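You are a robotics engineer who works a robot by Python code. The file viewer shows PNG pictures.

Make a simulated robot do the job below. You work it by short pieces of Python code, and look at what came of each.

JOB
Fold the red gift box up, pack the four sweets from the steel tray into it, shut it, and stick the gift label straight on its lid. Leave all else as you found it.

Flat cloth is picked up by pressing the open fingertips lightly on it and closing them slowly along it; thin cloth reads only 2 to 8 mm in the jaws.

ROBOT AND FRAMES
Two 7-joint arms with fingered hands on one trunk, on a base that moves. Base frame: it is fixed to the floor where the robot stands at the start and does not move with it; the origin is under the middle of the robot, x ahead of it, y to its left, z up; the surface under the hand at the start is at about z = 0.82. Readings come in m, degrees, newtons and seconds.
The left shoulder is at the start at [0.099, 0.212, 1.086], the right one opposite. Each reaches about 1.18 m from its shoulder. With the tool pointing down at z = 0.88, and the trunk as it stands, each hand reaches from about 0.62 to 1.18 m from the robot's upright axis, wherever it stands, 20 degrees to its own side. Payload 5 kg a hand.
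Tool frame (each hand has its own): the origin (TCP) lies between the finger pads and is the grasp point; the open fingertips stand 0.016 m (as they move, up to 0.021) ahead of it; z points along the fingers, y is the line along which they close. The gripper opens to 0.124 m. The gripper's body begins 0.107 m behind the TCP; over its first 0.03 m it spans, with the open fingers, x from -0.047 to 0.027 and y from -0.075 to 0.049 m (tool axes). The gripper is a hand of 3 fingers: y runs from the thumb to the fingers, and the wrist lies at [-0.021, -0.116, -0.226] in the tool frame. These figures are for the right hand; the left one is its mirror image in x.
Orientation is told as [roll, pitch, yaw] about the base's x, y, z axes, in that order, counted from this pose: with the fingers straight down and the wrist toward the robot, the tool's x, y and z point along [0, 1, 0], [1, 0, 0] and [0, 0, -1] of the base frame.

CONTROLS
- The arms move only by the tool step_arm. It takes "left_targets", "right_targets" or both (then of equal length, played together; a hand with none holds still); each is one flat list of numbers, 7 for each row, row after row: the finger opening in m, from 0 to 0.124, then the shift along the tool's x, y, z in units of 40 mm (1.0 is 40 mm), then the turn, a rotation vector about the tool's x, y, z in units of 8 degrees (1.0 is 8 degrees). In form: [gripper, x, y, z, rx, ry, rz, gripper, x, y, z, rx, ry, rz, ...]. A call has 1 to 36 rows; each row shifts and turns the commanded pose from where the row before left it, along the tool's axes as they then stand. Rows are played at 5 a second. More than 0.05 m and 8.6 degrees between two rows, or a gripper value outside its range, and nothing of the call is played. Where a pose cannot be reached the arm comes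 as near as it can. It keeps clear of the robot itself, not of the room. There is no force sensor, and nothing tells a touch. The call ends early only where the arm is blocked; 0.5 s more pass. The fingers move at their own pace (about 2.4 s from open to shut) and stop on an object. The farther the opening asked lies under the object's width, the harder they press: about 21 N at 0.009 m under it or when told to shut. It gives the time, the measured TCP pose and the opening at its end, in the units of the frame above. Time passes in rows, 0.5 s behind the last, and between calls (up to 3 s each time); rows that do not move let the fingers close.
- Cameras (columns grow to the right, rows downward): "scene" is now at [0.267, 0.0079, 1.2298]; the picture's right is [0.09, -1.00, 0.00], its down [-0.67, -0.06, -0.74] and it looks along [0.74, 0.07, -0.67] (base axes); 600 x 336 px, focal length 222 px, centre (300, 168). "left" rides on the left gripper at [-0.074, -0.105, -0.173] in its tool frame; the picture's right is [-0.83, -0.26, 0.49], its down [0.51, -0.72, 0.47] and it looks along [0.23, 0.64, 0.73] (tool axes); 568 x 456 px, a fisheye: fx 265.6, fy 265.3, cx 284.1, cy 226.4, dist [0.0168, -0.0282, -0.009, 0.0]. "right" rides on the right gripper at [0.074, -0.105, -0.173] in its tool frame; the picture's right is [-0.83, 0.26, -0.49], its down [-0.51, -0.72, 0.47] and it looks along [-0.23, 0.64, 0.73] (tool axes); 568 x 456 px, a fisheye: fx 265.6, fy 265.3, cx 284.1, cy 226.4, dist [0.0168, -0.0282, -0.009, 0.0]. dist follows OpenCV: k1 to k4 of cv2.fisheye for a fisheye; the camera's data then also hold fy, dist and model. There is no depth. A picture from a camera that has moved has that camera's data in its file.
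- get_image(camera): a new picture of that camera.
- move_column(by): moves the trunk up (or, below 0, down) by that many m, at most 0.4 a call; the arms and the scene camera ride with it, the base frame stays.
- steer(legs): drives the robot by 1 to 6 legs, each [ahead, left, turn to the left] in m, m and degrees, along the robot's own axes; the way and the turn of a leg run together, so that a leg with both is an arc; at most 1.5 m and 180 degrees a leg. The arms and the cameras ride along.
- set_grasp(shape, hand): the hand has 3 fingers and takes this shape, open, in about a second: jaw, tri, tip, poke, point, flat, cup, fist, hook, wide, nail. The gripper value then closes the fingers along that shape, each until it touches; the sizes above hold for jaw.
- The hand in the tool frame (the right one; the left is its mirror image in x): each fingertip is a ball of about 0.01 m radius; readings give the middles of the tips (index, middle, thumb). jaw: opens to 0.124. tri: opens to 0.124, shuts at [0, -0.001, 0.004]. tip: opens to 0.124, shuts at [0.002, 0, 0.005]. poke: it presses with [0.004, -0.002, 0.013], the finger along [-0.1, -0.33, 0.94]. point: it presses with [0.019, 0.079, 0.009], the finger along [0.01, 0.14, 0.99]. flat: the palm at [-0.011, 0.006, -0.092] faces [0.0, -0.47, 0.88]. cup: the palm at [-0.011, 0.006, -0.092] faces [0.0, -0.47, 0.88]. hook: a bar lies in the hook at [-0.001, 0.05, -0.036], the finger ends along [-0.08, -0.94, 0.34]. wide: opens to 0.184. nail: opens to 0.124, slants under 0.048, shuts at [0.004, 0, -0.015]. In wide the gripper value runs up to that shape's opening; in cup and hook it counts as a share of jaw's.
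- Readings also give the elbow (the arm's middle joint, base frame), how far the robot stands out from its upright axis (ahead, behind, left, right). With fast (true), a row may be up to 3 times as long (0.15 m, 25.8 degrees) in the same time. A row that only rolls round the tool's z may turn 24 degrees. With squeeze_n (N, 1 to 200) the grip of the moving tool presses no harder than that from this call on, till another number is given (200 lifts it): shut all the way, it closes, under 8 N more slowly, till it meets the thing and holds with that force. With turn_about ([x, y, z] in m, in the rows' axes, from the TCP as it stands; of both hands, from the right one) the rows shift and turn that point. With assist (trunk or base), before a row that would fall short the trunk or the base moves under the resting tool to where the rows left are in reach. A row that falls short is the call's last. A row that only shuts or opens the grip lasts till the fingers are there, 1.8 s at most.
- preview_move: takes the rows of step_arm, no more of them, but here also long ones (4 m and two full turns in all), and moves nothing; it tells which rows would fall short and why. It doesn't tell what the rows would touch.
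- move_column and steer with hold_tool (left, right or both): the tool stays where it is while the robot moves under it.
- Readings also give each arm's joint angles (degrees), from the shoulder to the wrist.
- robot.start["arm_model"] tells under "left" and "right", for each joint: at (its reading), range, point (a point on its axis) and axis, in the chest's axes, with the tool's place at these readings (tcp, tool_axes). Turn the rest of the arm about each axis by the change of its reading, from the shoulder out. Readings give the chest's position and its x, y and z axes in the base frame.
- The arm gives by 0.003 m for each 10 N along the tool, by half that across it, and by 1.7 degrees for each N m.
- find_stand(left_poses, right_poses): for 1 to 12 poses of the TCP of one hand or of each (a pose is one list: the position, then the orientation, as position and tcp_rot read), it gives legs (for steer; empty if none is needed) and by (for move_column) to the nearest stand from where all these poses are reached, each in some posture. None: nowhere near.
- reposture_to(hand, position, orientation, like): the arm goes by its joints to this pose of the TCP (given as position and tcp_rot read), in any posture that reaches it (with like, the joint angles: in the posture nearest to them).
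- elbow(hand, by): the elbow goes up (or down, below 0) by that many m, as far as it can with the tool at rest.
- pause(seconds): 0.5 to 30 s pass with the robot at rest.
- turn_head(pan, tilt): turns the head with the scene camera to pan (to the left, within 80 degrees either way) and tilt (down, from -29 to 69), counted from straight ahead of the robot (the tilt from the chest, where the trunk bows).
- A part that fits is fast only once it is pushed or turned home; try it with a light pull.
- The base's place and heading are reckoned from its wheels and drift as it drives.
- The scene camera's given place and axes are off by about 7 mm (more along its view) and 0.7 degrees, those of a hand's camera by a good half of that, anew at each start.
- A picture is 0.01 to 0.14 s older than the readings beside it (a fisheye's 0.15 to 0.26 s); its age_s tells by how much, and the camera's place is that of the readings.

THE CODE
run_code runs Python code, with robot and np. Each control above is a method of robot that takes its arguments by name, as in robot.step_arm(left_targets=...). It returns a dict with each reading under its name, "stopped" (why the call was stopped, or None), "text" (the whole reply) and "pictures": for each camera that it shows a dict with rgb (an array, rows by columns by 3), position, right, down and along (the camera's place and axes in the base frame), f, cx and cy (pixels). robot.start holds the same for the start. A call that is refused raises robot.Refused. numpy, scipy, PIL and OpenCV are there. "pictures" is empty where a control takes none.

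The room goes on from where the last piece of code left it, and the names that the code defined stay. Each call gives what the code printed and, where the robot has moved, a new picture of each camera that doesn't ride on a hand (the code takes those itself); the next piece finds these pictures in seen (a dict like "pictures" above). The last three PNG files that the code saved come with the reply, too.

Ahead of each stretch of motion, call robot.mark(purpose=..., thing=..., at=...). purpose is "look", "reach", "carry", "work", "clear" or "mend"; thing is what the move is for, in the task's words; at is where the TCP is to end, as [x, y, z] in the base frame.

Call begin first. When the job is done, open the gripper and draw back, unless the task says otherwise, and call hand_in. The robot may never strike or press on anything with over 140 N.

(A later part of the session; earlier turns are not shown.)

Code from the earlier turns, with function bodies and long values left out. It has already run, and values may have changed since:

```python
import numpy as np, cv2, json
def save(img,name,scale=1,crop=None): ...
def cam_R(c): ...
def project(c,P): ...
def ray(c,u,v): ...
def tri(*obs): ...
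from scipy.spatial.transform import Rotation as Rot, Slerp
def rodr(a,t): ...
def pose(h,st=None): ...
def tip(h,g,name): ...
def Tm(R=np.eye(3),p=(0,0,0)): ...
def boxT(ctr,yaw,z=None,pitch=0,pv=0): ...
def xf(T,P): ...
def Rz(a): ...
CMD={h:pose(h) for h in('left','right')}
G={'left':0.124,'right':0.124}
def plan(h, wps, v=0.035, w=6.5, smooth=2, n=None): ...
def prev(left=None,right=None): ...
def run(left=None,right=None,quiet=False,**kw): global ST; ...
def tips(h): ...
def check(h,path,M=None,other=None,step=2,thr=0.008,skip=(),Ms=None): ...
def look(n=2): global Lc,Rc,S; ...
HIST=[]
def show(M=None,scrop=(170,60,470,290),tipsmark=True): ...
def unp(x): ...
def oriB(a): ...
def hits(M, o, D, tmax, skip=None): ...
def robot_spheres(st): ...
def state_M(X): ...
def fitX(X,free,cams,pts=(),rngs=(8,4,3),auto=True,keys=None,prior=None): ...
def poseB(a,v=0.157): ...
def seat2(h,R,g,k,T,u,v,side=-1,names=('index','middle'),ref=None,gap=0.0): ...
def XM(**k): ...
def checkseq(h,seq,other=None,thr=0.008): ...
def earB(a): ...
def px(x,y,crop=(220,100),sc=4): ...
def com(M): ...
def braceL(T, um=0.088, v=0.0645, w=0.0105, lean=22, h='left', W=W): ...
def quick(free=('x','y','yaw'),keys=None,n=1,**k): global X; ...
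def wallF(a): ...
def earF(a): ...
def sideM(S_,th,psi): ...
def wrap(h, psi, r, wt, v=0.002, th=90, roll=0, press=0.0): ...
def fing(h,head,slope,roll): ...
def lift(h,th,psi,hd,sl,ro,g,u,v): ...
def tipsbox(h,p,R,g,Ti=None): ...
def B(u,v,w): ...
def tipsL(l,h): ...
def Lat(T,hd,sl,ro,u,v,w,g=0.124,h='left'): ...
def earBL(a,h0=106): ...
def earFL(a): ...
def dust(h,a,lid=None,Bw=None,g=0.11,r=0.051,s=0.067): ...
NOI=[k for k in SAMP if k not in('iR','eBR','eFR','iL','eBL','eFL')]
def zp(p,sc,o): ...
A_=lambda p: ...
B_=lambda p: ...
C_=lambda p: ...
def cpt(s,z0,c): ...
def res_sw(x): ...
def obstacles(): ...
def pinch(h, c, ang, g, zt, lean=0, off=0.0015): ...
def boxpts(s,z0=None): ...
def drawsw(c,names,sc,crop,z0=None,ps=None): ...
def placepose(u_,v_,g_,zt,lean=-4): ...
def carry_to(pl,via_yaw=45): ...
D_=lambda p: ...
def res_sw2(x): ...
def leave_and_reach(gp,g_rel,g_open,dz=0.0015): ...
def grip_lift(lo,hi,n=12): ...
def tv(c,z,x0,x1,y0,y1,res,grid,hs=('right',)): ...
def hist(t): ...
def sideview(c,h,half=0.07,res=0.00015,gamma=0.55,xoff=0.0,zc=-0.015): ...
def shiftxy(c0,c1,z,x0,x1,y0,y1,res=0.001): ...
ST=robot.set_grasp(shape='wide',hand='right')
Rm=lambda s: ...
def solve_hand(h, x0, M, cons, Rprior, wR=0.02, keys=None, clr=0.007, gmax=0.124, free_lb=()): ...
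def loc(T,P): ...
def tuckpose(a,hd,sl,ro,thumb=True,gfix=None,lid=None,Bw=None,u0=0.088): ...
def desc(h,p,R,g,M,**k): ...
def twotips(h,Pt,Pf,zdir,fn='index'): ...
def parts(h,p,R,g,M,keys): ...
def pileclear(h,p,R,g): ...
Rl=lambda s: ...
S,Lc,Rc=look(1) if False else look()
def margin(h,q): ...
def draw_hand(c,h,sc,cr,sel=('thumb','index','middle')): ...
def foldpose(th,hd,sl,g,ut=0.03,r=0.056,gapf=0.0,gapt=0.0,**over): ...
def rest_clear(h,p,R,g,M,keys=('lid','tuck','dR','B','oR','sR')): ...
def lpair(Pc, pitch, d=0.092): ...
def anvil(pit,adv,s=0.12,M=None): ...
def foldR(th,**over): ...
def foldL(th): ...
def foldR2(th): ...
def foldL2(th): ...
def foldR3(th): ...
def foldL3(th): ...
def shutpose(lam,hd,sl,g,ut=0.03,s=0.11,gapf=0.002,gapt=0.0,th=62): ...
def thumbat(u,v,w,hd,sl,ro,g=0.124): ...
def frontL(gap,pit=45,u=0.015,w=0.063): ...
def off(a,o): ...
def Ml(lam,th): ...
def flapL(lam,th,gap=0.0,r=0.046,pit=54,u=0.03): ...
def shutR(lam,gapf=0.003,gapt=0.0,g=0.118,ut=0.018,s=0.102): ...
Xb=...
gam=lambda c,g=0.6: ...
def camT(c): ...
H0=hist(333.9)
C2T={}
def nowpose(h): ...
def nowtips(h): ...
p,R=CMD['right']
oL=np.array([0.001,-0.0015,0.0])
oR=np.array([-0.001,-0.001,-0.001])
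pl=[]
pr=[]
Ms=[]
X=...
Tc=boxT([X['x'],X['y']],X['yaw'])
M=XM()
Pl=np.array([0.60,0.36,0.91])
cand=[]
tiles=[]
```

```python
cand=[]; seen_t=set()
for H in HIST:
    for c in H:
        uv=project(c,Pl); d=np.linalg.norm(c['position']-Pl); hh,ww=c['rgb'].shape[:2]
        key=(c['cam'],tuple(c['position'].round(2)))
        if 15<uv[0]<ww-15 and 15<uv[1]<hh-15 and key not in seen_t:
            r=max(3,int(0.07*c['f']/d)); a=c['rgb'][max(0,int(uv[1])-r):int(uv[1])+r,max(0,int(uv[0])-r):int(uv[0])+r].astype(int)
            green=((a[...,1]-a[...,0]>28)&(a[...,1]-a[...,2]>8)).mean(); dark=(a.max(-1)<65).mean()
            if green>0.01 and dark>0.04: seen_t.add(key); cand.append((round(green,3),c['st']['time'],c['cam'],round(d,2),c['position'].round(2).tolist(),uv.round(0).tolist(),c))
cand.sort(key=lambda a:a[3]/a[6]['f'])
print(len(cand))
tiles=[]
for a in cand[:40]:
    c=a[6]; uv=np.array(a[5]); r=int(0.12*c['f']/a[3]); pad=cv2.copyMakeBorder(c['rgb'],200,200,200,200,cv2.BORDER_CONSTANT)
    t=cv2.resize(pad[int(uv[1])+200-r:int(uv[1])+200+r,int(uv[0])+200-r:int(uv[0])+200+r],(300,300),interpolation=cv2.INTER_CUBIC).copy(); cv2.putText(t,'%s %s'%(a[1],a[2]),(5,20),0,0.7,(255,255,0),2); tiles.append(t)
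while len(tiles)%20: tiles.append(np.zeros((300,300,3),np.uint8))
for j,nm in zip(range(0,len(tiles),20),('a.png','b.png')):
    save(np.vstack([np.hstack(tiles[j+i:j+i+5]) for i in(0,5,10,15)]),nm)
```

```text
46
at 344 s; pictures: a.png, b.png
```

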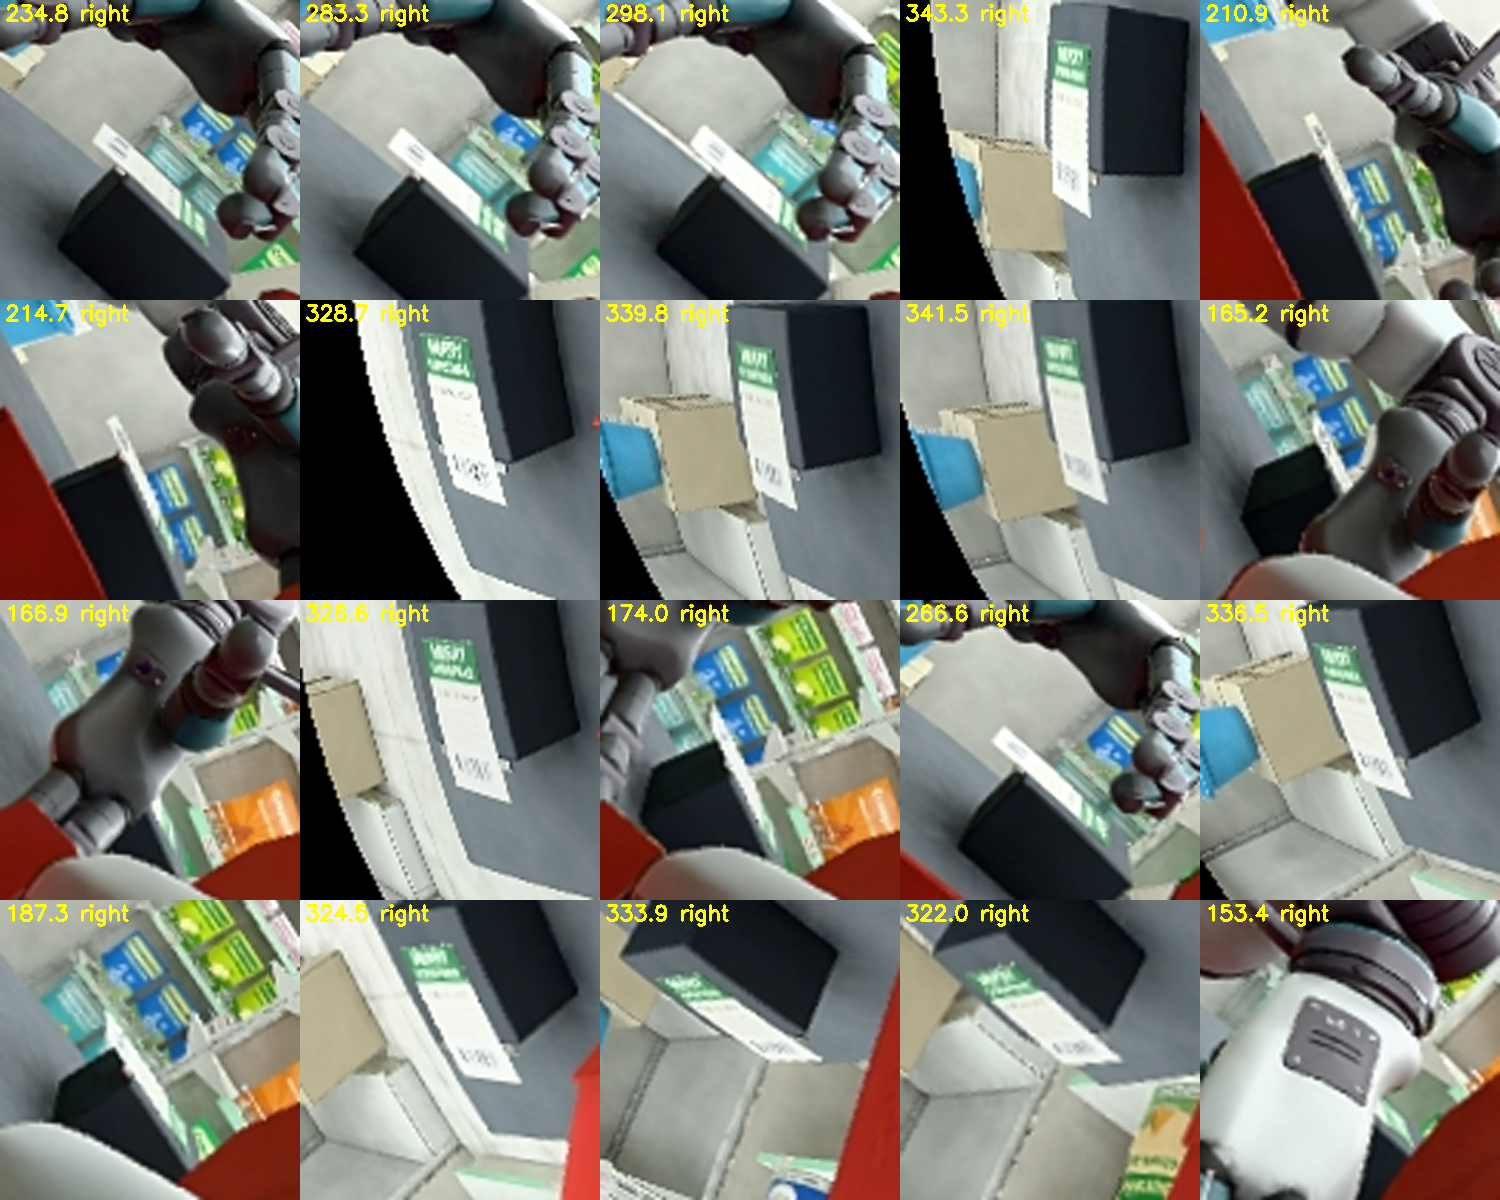

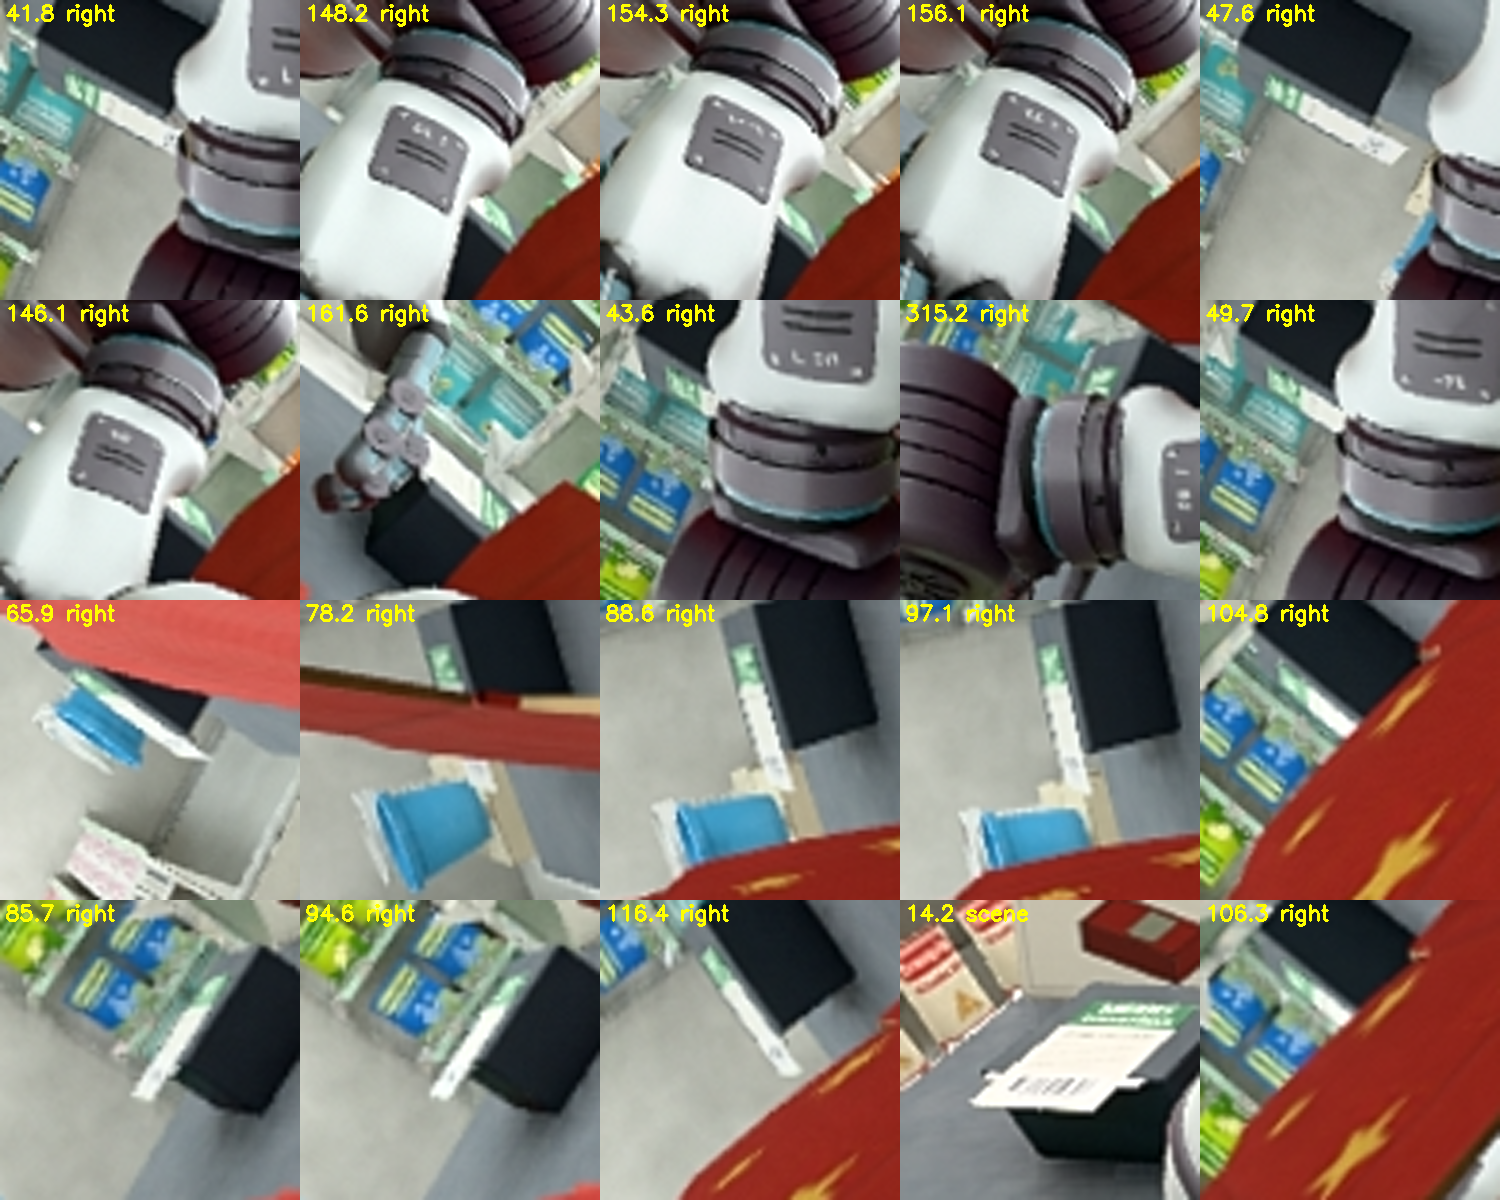

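```python
Ti=np.linalg.inv(Tc); eu,ev=Tc[:3,0],Tc[:3,1]
Hh=xf(XM()['lid'],[0,0.153,0]); lam0=180-X['B']-X['lid']
def swing(a,deg):
    Q=rodr(eu,np.radians(deg)); return (Hh+Q@(a[0]-Hh),Q@a[1],a[2])
a0=(CMD['right'][0],CMD['right'][1],G['right'])
degs=[0.5,3,7,11,15,18.5,21.5,23.5]
pr=[swing(a0,d) for d in degs]
p0,R0=CMD['left']
pl=plan('left',[(p0+[-0.016,0.003,0.012],R0),(p0+[-0.02,0.035,0.04],Rz(8)@R0),(p0+[-0.012,0.085,0.06],Rz(15)@R0)],v=0.018,smooth=2,n=len(pr))
Ms=[Ml(max(lam0-d,0),np.interp(lam0-d,[0,21],[88,100])) for d in degs]
check('right',pr,Ms=Ms,other=pl,step=1,thr=0.008); check('left',pl,Ms=Ms,other=pr,step=1,thr=0.008)
print(tipsbox('right',*pr[-1])); prev(pl,pr)
robot.mark(purpose='work',thing='lid of the box, pressed shut',at=pr[-1][0].tolist())
run(pl,pr)
Xf9=dict(X)
look(2)
X=fitX(dict(X,lid=180-X['B']-1,tuck=89),['x','y','yaw','lid'],[S,Lc,Rc],rngs=(8,6,4,3),keys=[k for k in NOI if k not in('tuck','dR','dL')]); Tc=boxT([X['x'],X['y']],X['yaw'])
show({},scrop=(220,120,400,240))
M=XM(); print((loc(Tc,tips('right'))*1000).round(1).tolist())
```

```text
right 0 ['B/middletip:5', 'lid/thumbtip:-2']
  right 1 ['B/middletip:7', 'lid/thumbtip:-2']
  right 2 ['lid/thumbtip:-2']
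  right 3 ['lid/thumbtip:-2']
  right 4 ['lid/thumbtip:-2']
  right 5 ['lid/thumbtip:-2']
  right 6 ['lid/thumbtip:-3']
  right 7 ['lid/thumbtip:-7']
right 8 rows; end q [108.  51. -72. 116.  59. -54.  96.] elbow [ 0.29 -0.64  1.  ]
  left 0 ['F/thumbtip:7', 'tuck/thumbtip:7']
left 8 rows; end q [112.  50. -63. 139.  62. -74. -11.] elbow [0.3  0.47 1.03]
[[30.0, 110.0, 64.0], [46.0, 106.0, 47.0], [17.0, -27.0, 80.0]]
['every row is in reach', 'left fingertips at the last pose, as now bent (base frame): [[0.492, -0.067, 0.952], [0.511, -0.066, 0.968], [0.488, 0.022, 0.967]]', 'right fingertips at the last pose, as now bent (base frame): [[0.708, -0.111, 0.886], [0.704, -0.129, 0.868], [0.578, -0.098, 0.902]]']
left t 345.6 p [0.4914, -0.0259, 0.9661] err mm [ 0.7 -0.7  0.7] deg [-0.  -0.1  0.1] w 0.0715 q [110, 49, -59, 139, 62, -76, -13] el [0.3, 0.47, 1.01]
right t 345.6 p [0.6395, -0.112, 0.8956] err mm [ 2.  -0.6  3.2] deg [0.3 1.  0.3] w 0.1124 q [120, 52, -86, 115, 63, -47, 100] el [0.3, -0.65, 1.05]
{'x': 0.5971, 'y': -0.0828, 'yaw': 0.5, 'F': 86.0, 'B': 91.8, 'lid': 91.1, 'eBR': 90.0, 'eFR': 90.0, 'oR': 90.1, 'rR': 180.0, 'eBL': 90.0, 'eFL': 90.0, 'oL': 90.0, 'rL': 180.0, 'dL': 97.9, 'tuck': 89.0, 'dR': 92.6} med 0.31 {'base': 67, 'F': 95, 'oR': 55, 'sR': 36, 'oL': 62, 'sL': 42, 'B': 34, 'lid': 32}
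[[29.8, 110.2, 66.3], [47.3, 106.3, 48.9], [16.7, -22.0, 84.7]]
at 346 s; pictures: scene, s.png, l.png, r.png
```

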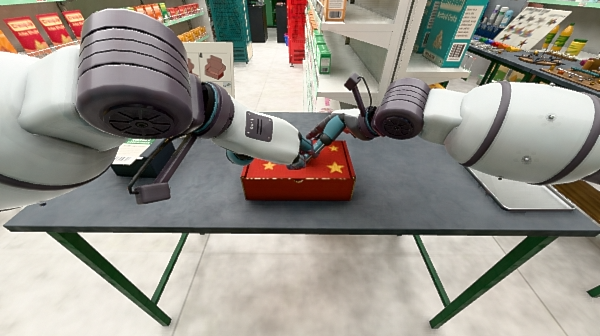

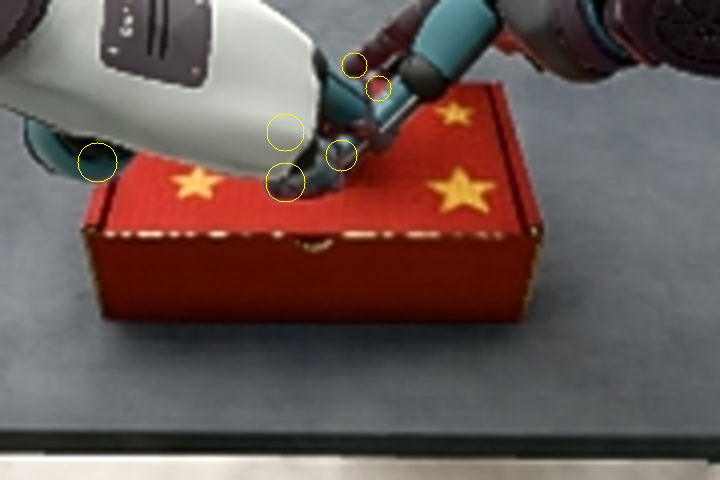

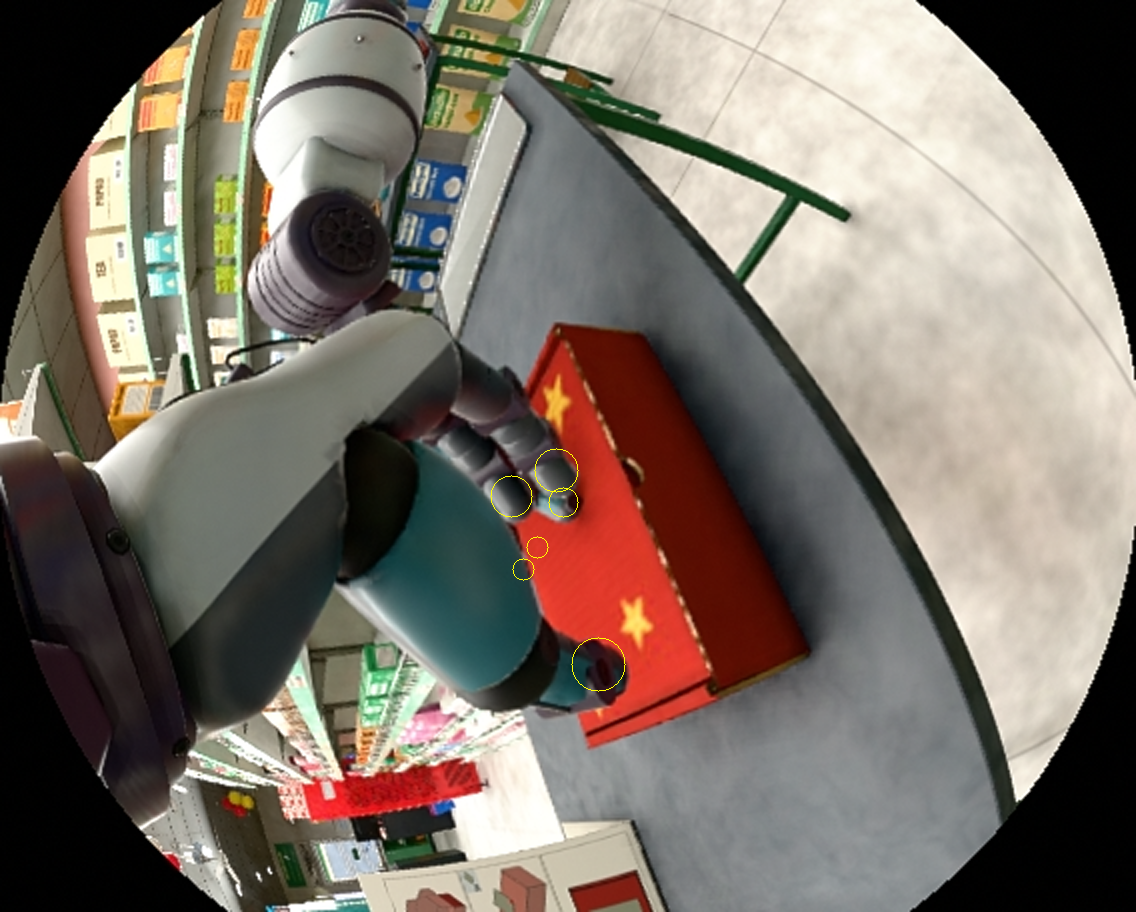

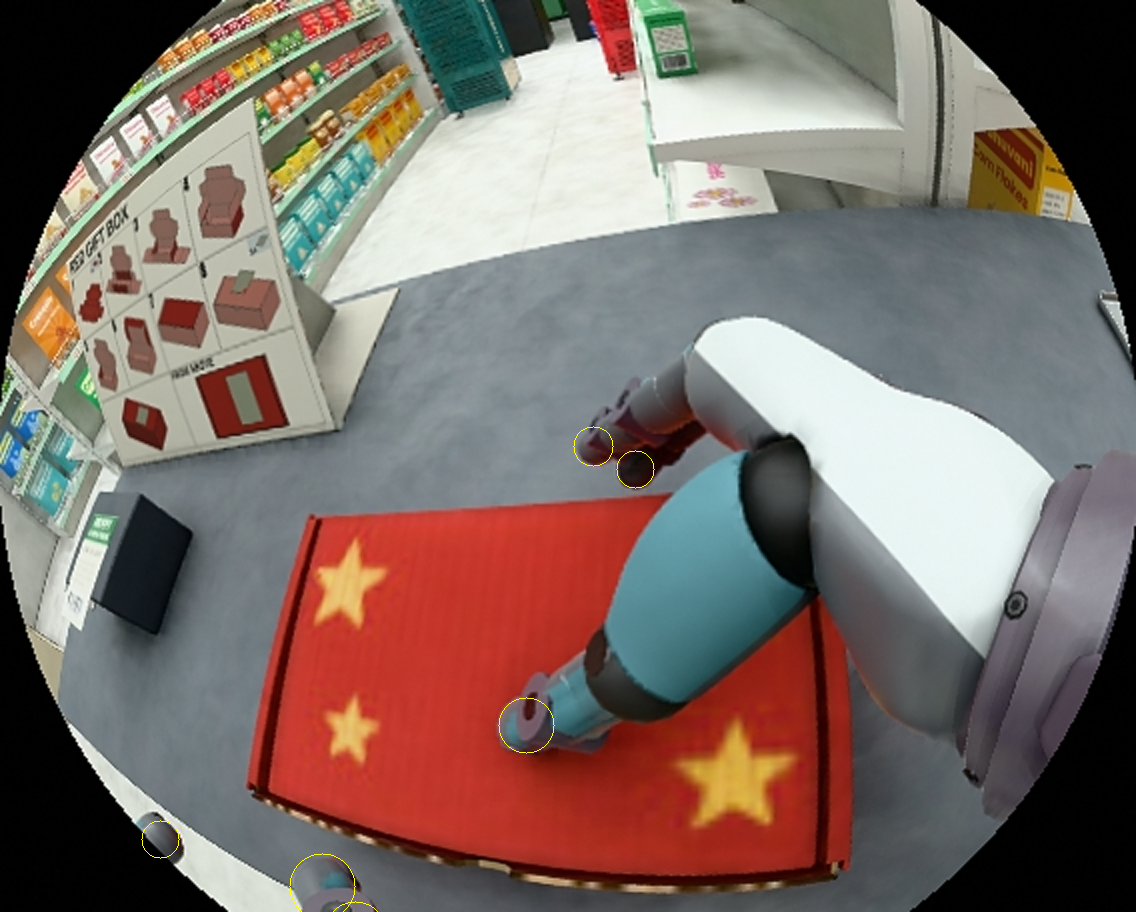

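```python
p0,R0=CMD['right']
pr=[(p0+np.array([0.1*d,-0.15*d,d]),R0,G['right']) for d in (0.004,0.011,0.021,0.033,0.042)]
robot.mark(purpose='clear',thing='lid of the box',at=pr[-1][0].tolist())
run(right=pr)
look(2)
Xc=fitX(dict(X,lid=180-X['B']-2,tuck=89),['x','y','yaw','lid'],[S,Lc,Rc],rngs=(10,8,6,4,3),keys=[k for k in NOI if k not in('tuck','dR','dL')])
show({},scrop=(220,120,400,240))
```

```text
left t 347.1 p [0.4915, -0.0258, 0.966] err mm [ 0.8 -0.6  0.6] deg [-0.  -0.1  0.1] w 0.0715 q [110, 49, -60, 139, 62, -76, -12] el [0.31, 0.47, 1.01]
right t 347.1 p [0.6426, -0.117, 0.9359] err mm [0.9 0.7 1.5] deg [0.1 0.4 0.1] w 0.1178 q [123, 52, -85, 115, 66, -49, 98] el [0.29, -0.65, 1.07]
{'x': 0.5969, 'y': -0.0828, 'yaw': 0.6, 'F': 86.0, 'B': 91.8, 'lid': 85.0, 'eBR': 90.0, 'eFR': 90.0, 'oR': 90.1, 'rR': 180.0, 'eBL': 90.0, 'eFL': 90.0, 'oL': 90.0, 'rL': 180.0, 'dL': 97.9, 'tuck': 89.0, 'dR': 92.6} med 0.31 {'base': 56, 'F': 112, 'B': 36, 'lid': 39, 'oR': 52, 'sR': 34, 'oL': 58, 'sL': 37}
at 347 s; pictures: scene, s.png, l.png, r.png
```

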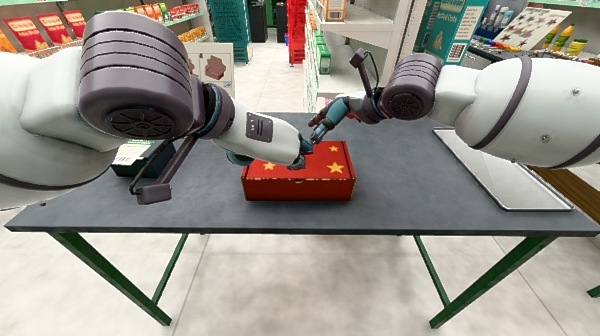

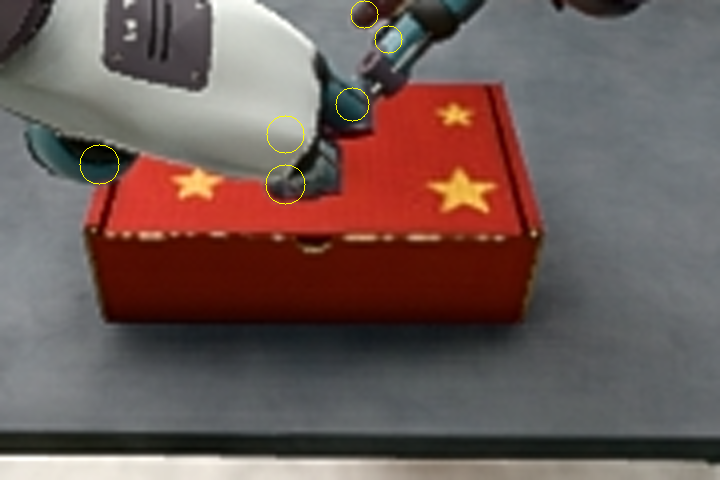

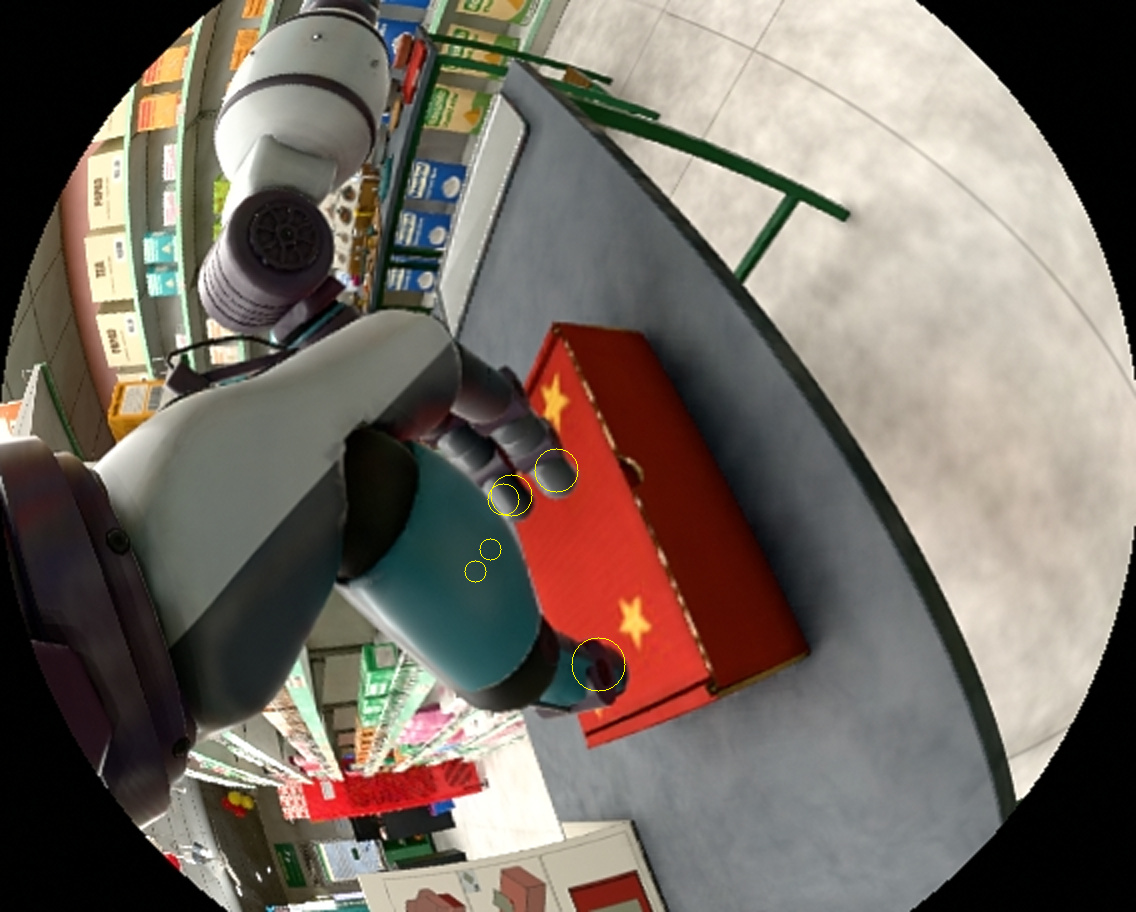

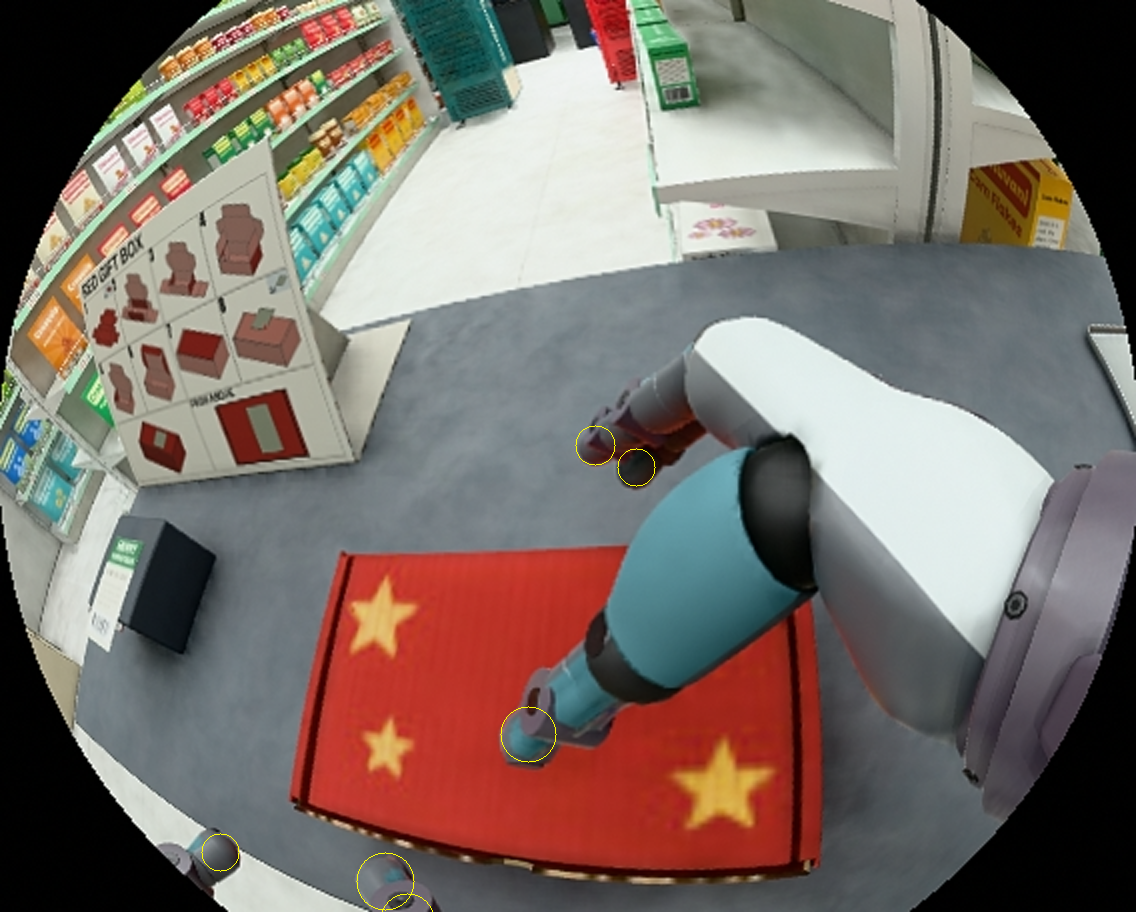

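```python
VW=[(14.2,0),(328.7,0),(326.6,0),(234.8,2),(298.1,2),(328.7,2),(343.3,2),(324.5,2),(210.9,2),(161.6,1),(210.9,1),(347.1,2)]
tiles=[]; TI=[]
for t,k in VW:
    c=hist(t)[k]; uv=project(c,[0.605,0.37,0.91]); r=36 if k!=1 else 90
    o=(int(uv[0])-r,int(uv[1])-r); sc=400/(2*r); pad=cv2.copyMakeBorder(c['rgb'],200,200,200,200,cv2.BORDER_CONSTANT)
    if abs(uv).max()>700: im=np.zeros((400,400,3),np.uint8)
    else: im=cv2.resize(pad[o[1]+200:o[1]+200+2*r,o[0]+200:o[0]+200+2*r],(400,400),interpolation=cv2.INTER_CUBIC).copy()
    cv2.putText(im,'%s %s'%(t,c['cam']),(5,20),0,0.7,(255,255,0),2); tiles.append(im); TI.append((c,o,sc))
save(np.vstack([np.hstack(tiles[i:i+3]) for i in(0,3)]),'a.png'); save(np.vstack([np.hstack(tiles[i:i+3]) for i in(6,9)]),'b.png')
```

```text
at 347 s; pictures: a.png, b.png
```

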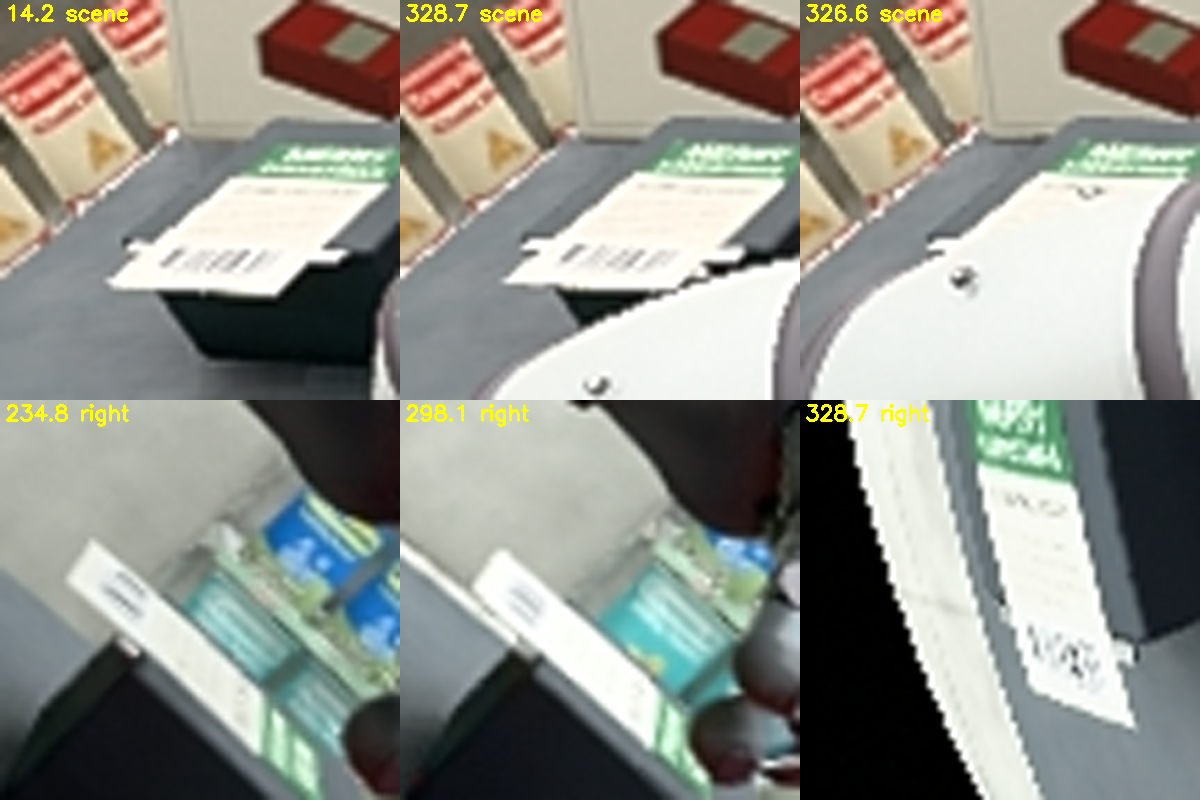

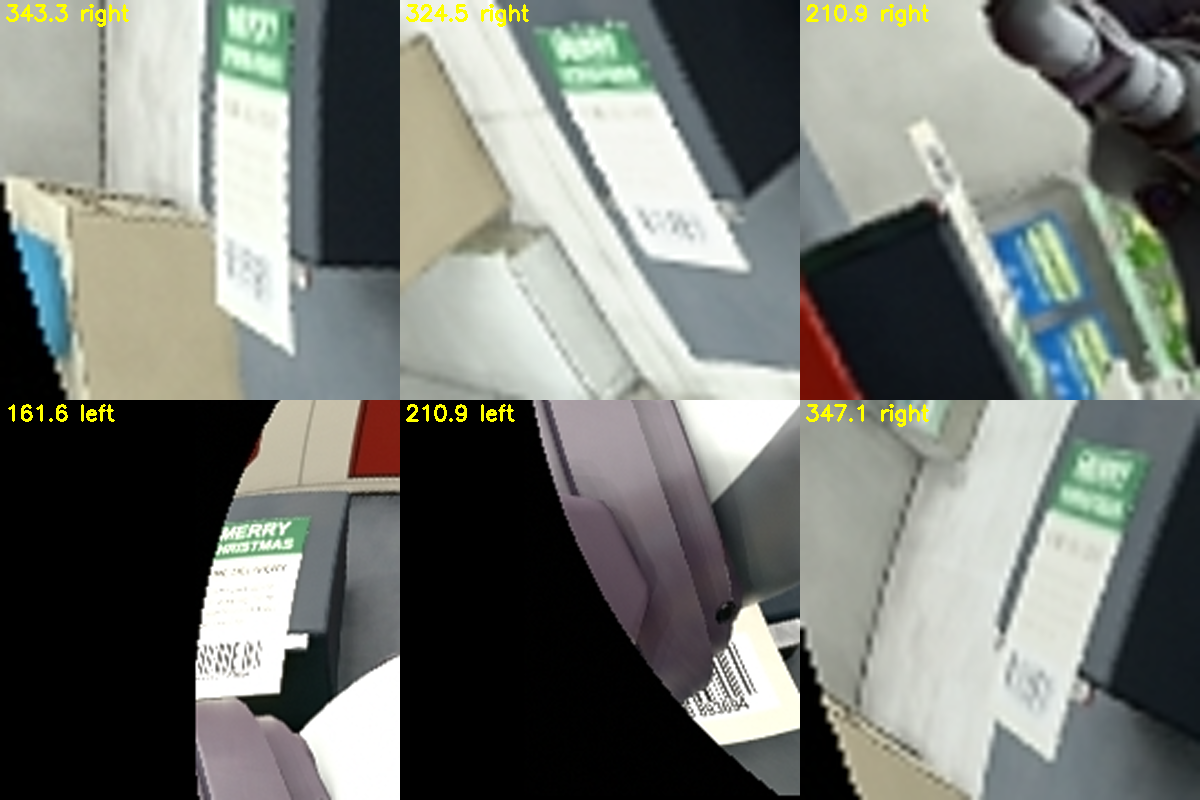

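```python
OB={'NL':{0:(106,286),1:(103,283),3:(93,138),5:(228,292),6:(218,303),7:(246,258),8:(125,118),11:(196,320)},
'NR':{0:(278,296),3:(66,180),5:(336,331),6:(295,357),7:(351,272),8:(107,130),9:(279,294),11:(254,361)},
'GL':{0:(233,176),1:(234,171),3:(268,305),5:(177,72),6:(218,73),7:(163,90),11:(248,111)},
'GR':{0:(390,183),1:(388,178),3:(250,342),5:(274,84),6:(291,93),7:(257,92),9:(303,153),11:(322,136)},
'FL':{0:(272,142),1:(272,138),7:(135,30),11:(272,38)},
'FR':{7:(225,22),9:(310,117),11:(349,53)},
'barR':{0:(348,258),3:(135,255),5:(335,255),6:(308,283),7:(342,212),9:(307,240),11:(288,297)}}
LB={}
for k,d in OB.items():
    P,e=tri(*[(TI[i][0],)+tuple(zp(px,TI[i][2],TI[i][1])) for i,px in d.items()]); LB[k]=P; print(k,P.round(4),e)
print('width',np.linalg.norm(LB['NL']-LB['NR']),np.linalg.norm(LB['GL']-LB['GR']),'len',np.linalg.norm(LB['NL']-LB['FL']),np.linalg.norm(LB['NR']-LB['FR']))
for t,k,nm in((161.6,1,'a.png'),(214.7,1,'b.png'),(217.6,1,'c.png')):
    save(hist(t)[k]['rgb'],nm,2)
```

```text
NL [0.5652 0.3962 0.8947] [0.0007 0.0016 0.0027 0.0026 0.0022 0.0018 0.0012 0.0035]
NR [0.5601 0.3188 0.8947] [0.0007 0.002  0.0013 0.0009 0.0026 0.0009 0.0003 0.0018]
GL [0.6501 0.3905 0.8955] [0.0016 0.0024 0.002  0.0019 0.0009 0.0038 0.0019]
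GR [0.6442 0.3132 0.8962] [0.0005 0.0023 0.0078 0.0022 0.0023 0.0031 0.0008 0.0012]
FL [0.6795 0.3887 0.8966] [0.0013 0.0018 0.0047 0.0021]
FR [0.6753 0.3123 0.8954] [0.0028 0.0008 0.0033]
barR [0.5879 0.3042 0.894 ] [0.0008 0.0005 0.0014 0.0016 0.0038 0.0012 0.0022]
width 0.07753054574792864 0.07749328551106577 len 0.11458348642675716 0.11538996252311061
at 347 s; pictures: a.png, b.png, c.png
```

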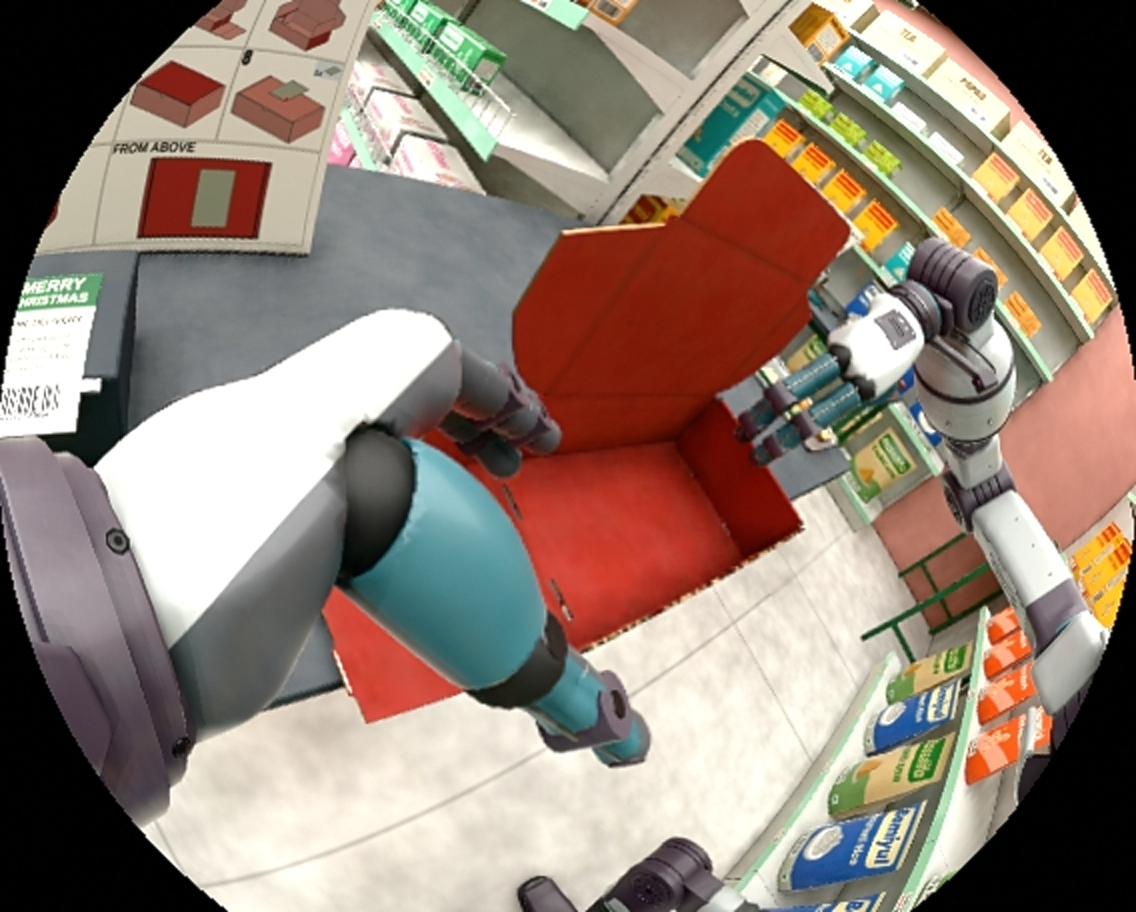

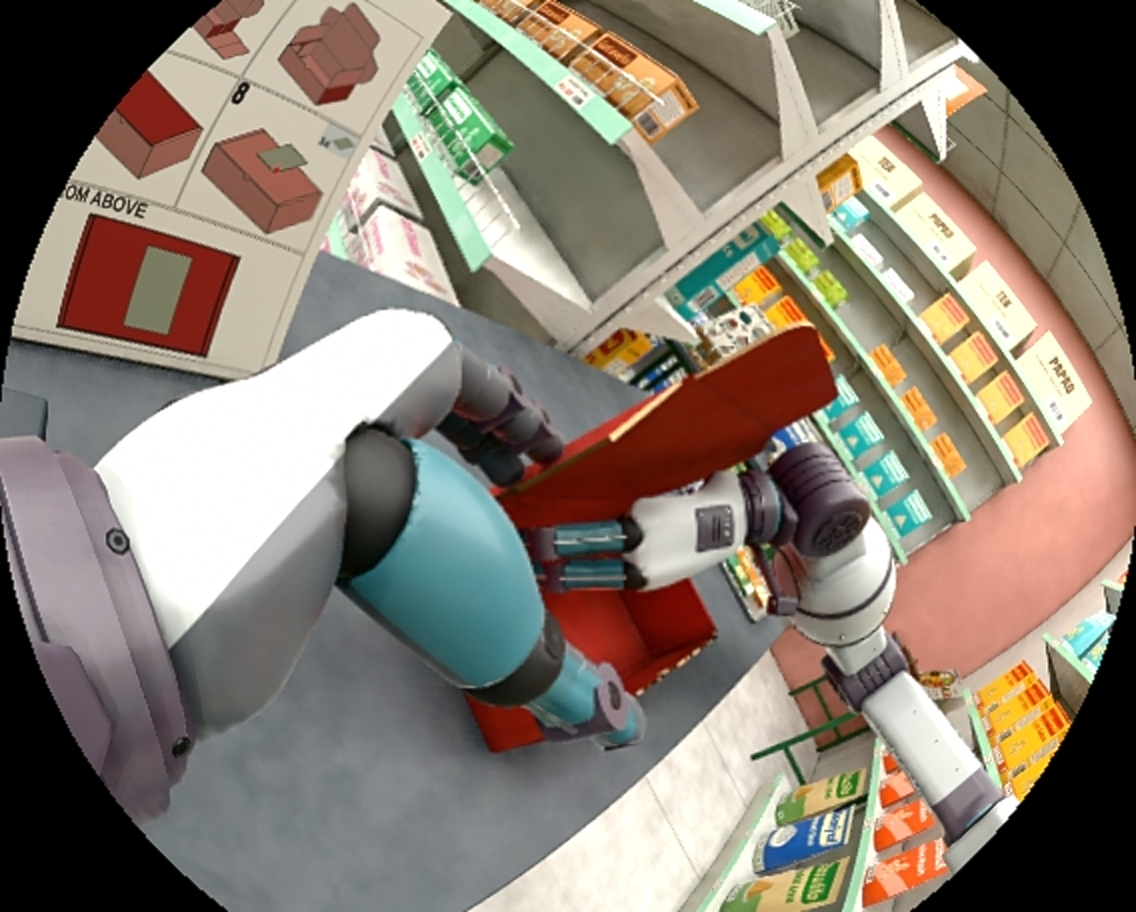

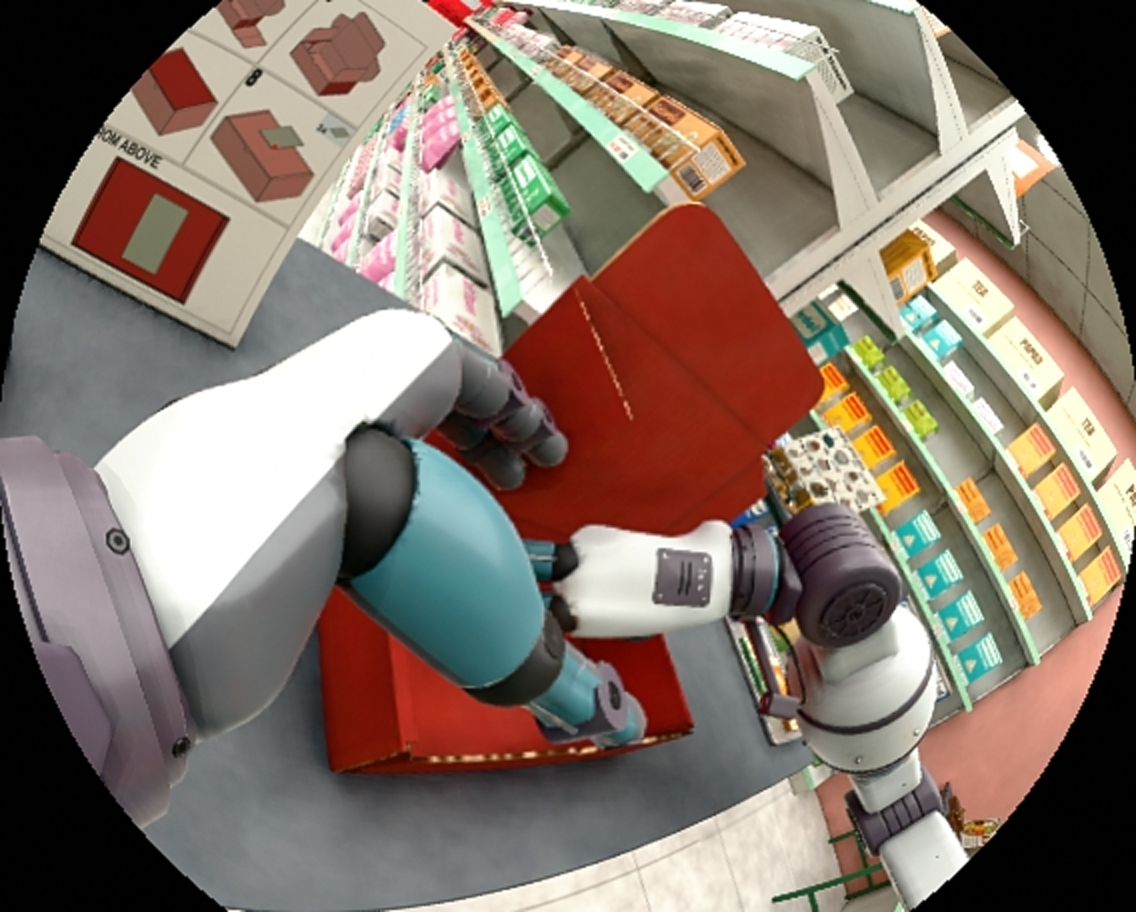

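```python
def rect_card(c,px):
    D=np.array([ray(c,*zp(p,2,(0,0))) for p in px]); Q=np.array([[0,0],[1,0],[1,1],[0,1.]])
    A=np.c_[D[1],D[3],-D[0]]; k=np.linalg.solve(A,D[2]); O=D[0]*k[2]; ex=D[1]*k[0]-O; ey=D[3]*k[1]-O
    Wd,Hd=771,480; xs=(np.arange(Wd+200)-100)/Wd; ys=(np.arange(Hd+160)-80)/Hd; XX,YY=np.meshgrid(xs,ys)
    P=c['position']+O+XX[...,None]*ex+YY[...,None]*ey; uv=project(c,P).astype(np.float32)
    return cv2.remap(c['rgb'],uv[...,0],uv[...,1],cv2.INTER_CUBIC),np.linalg.norm(ex)/np.linalg.norm(ey)
ims=[]
for t,px in((214.7,[(90,213),(239,256),(207,357),(57,327)]),(217.6,[(116,157),(229,218),(184,303),(71,243)])):
    im,asp=rect_card(hist(t)[1],px); ims.append(im); a=im.astype(int)
    red=(a[...,0]-a[...,1]>35)|(a.max(-1)<70); grey=~red&(a.max(-1)<160)
    row=a[250:390].mean(0); col=a[:,500:560].mean(1)
    def edges(v):
        m=(v[:,0]-v[:,1]>30)|(v.max(-1)<95); return np.where(np.diff(m.astype(int)))[0]
    eu_,ev_=edges(row),edges(col); print(t,'aspect',asp.round(3),eu_,ev_)
    print('  u centre',((eu_[1]+eu_[2])/2-(eu_[0]+eu_[-1])/2)/(eu_[-1]-eu_[0])*0.2595,'width',(eu_[2]-eu_[1])/(eu_[-1]-eu_[0])*0.2595,'v centre',-((ev_[1]+ev_[2])/2-(ev_[0]+ev_[-1])/2)/(ev_[-1]-ev_[0])*0.1565,'len',(ev_[2]-ev_[1])/(ev_[-1]-ev_[0])*0.1565)
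save(np.vstack(ims),'a.png')
```

```text
214.7 aspect 1.676 [ 92 432 652 875] [ 79 148 495 559 636]
  u centre 0.01938793103448276 width 0.07291187739463602 v centre 0.010114901256732495 len 0.09749640933572712
217.6 aspect 1.703 [ 94 438 655 877] [ 75 146 498 566]
  u centre 0.02021647509578544 width 0.0719176245210728 v centre -0.0004781059063136456 len 0.11219551934826882
at 347 s; pictures: a.png
```

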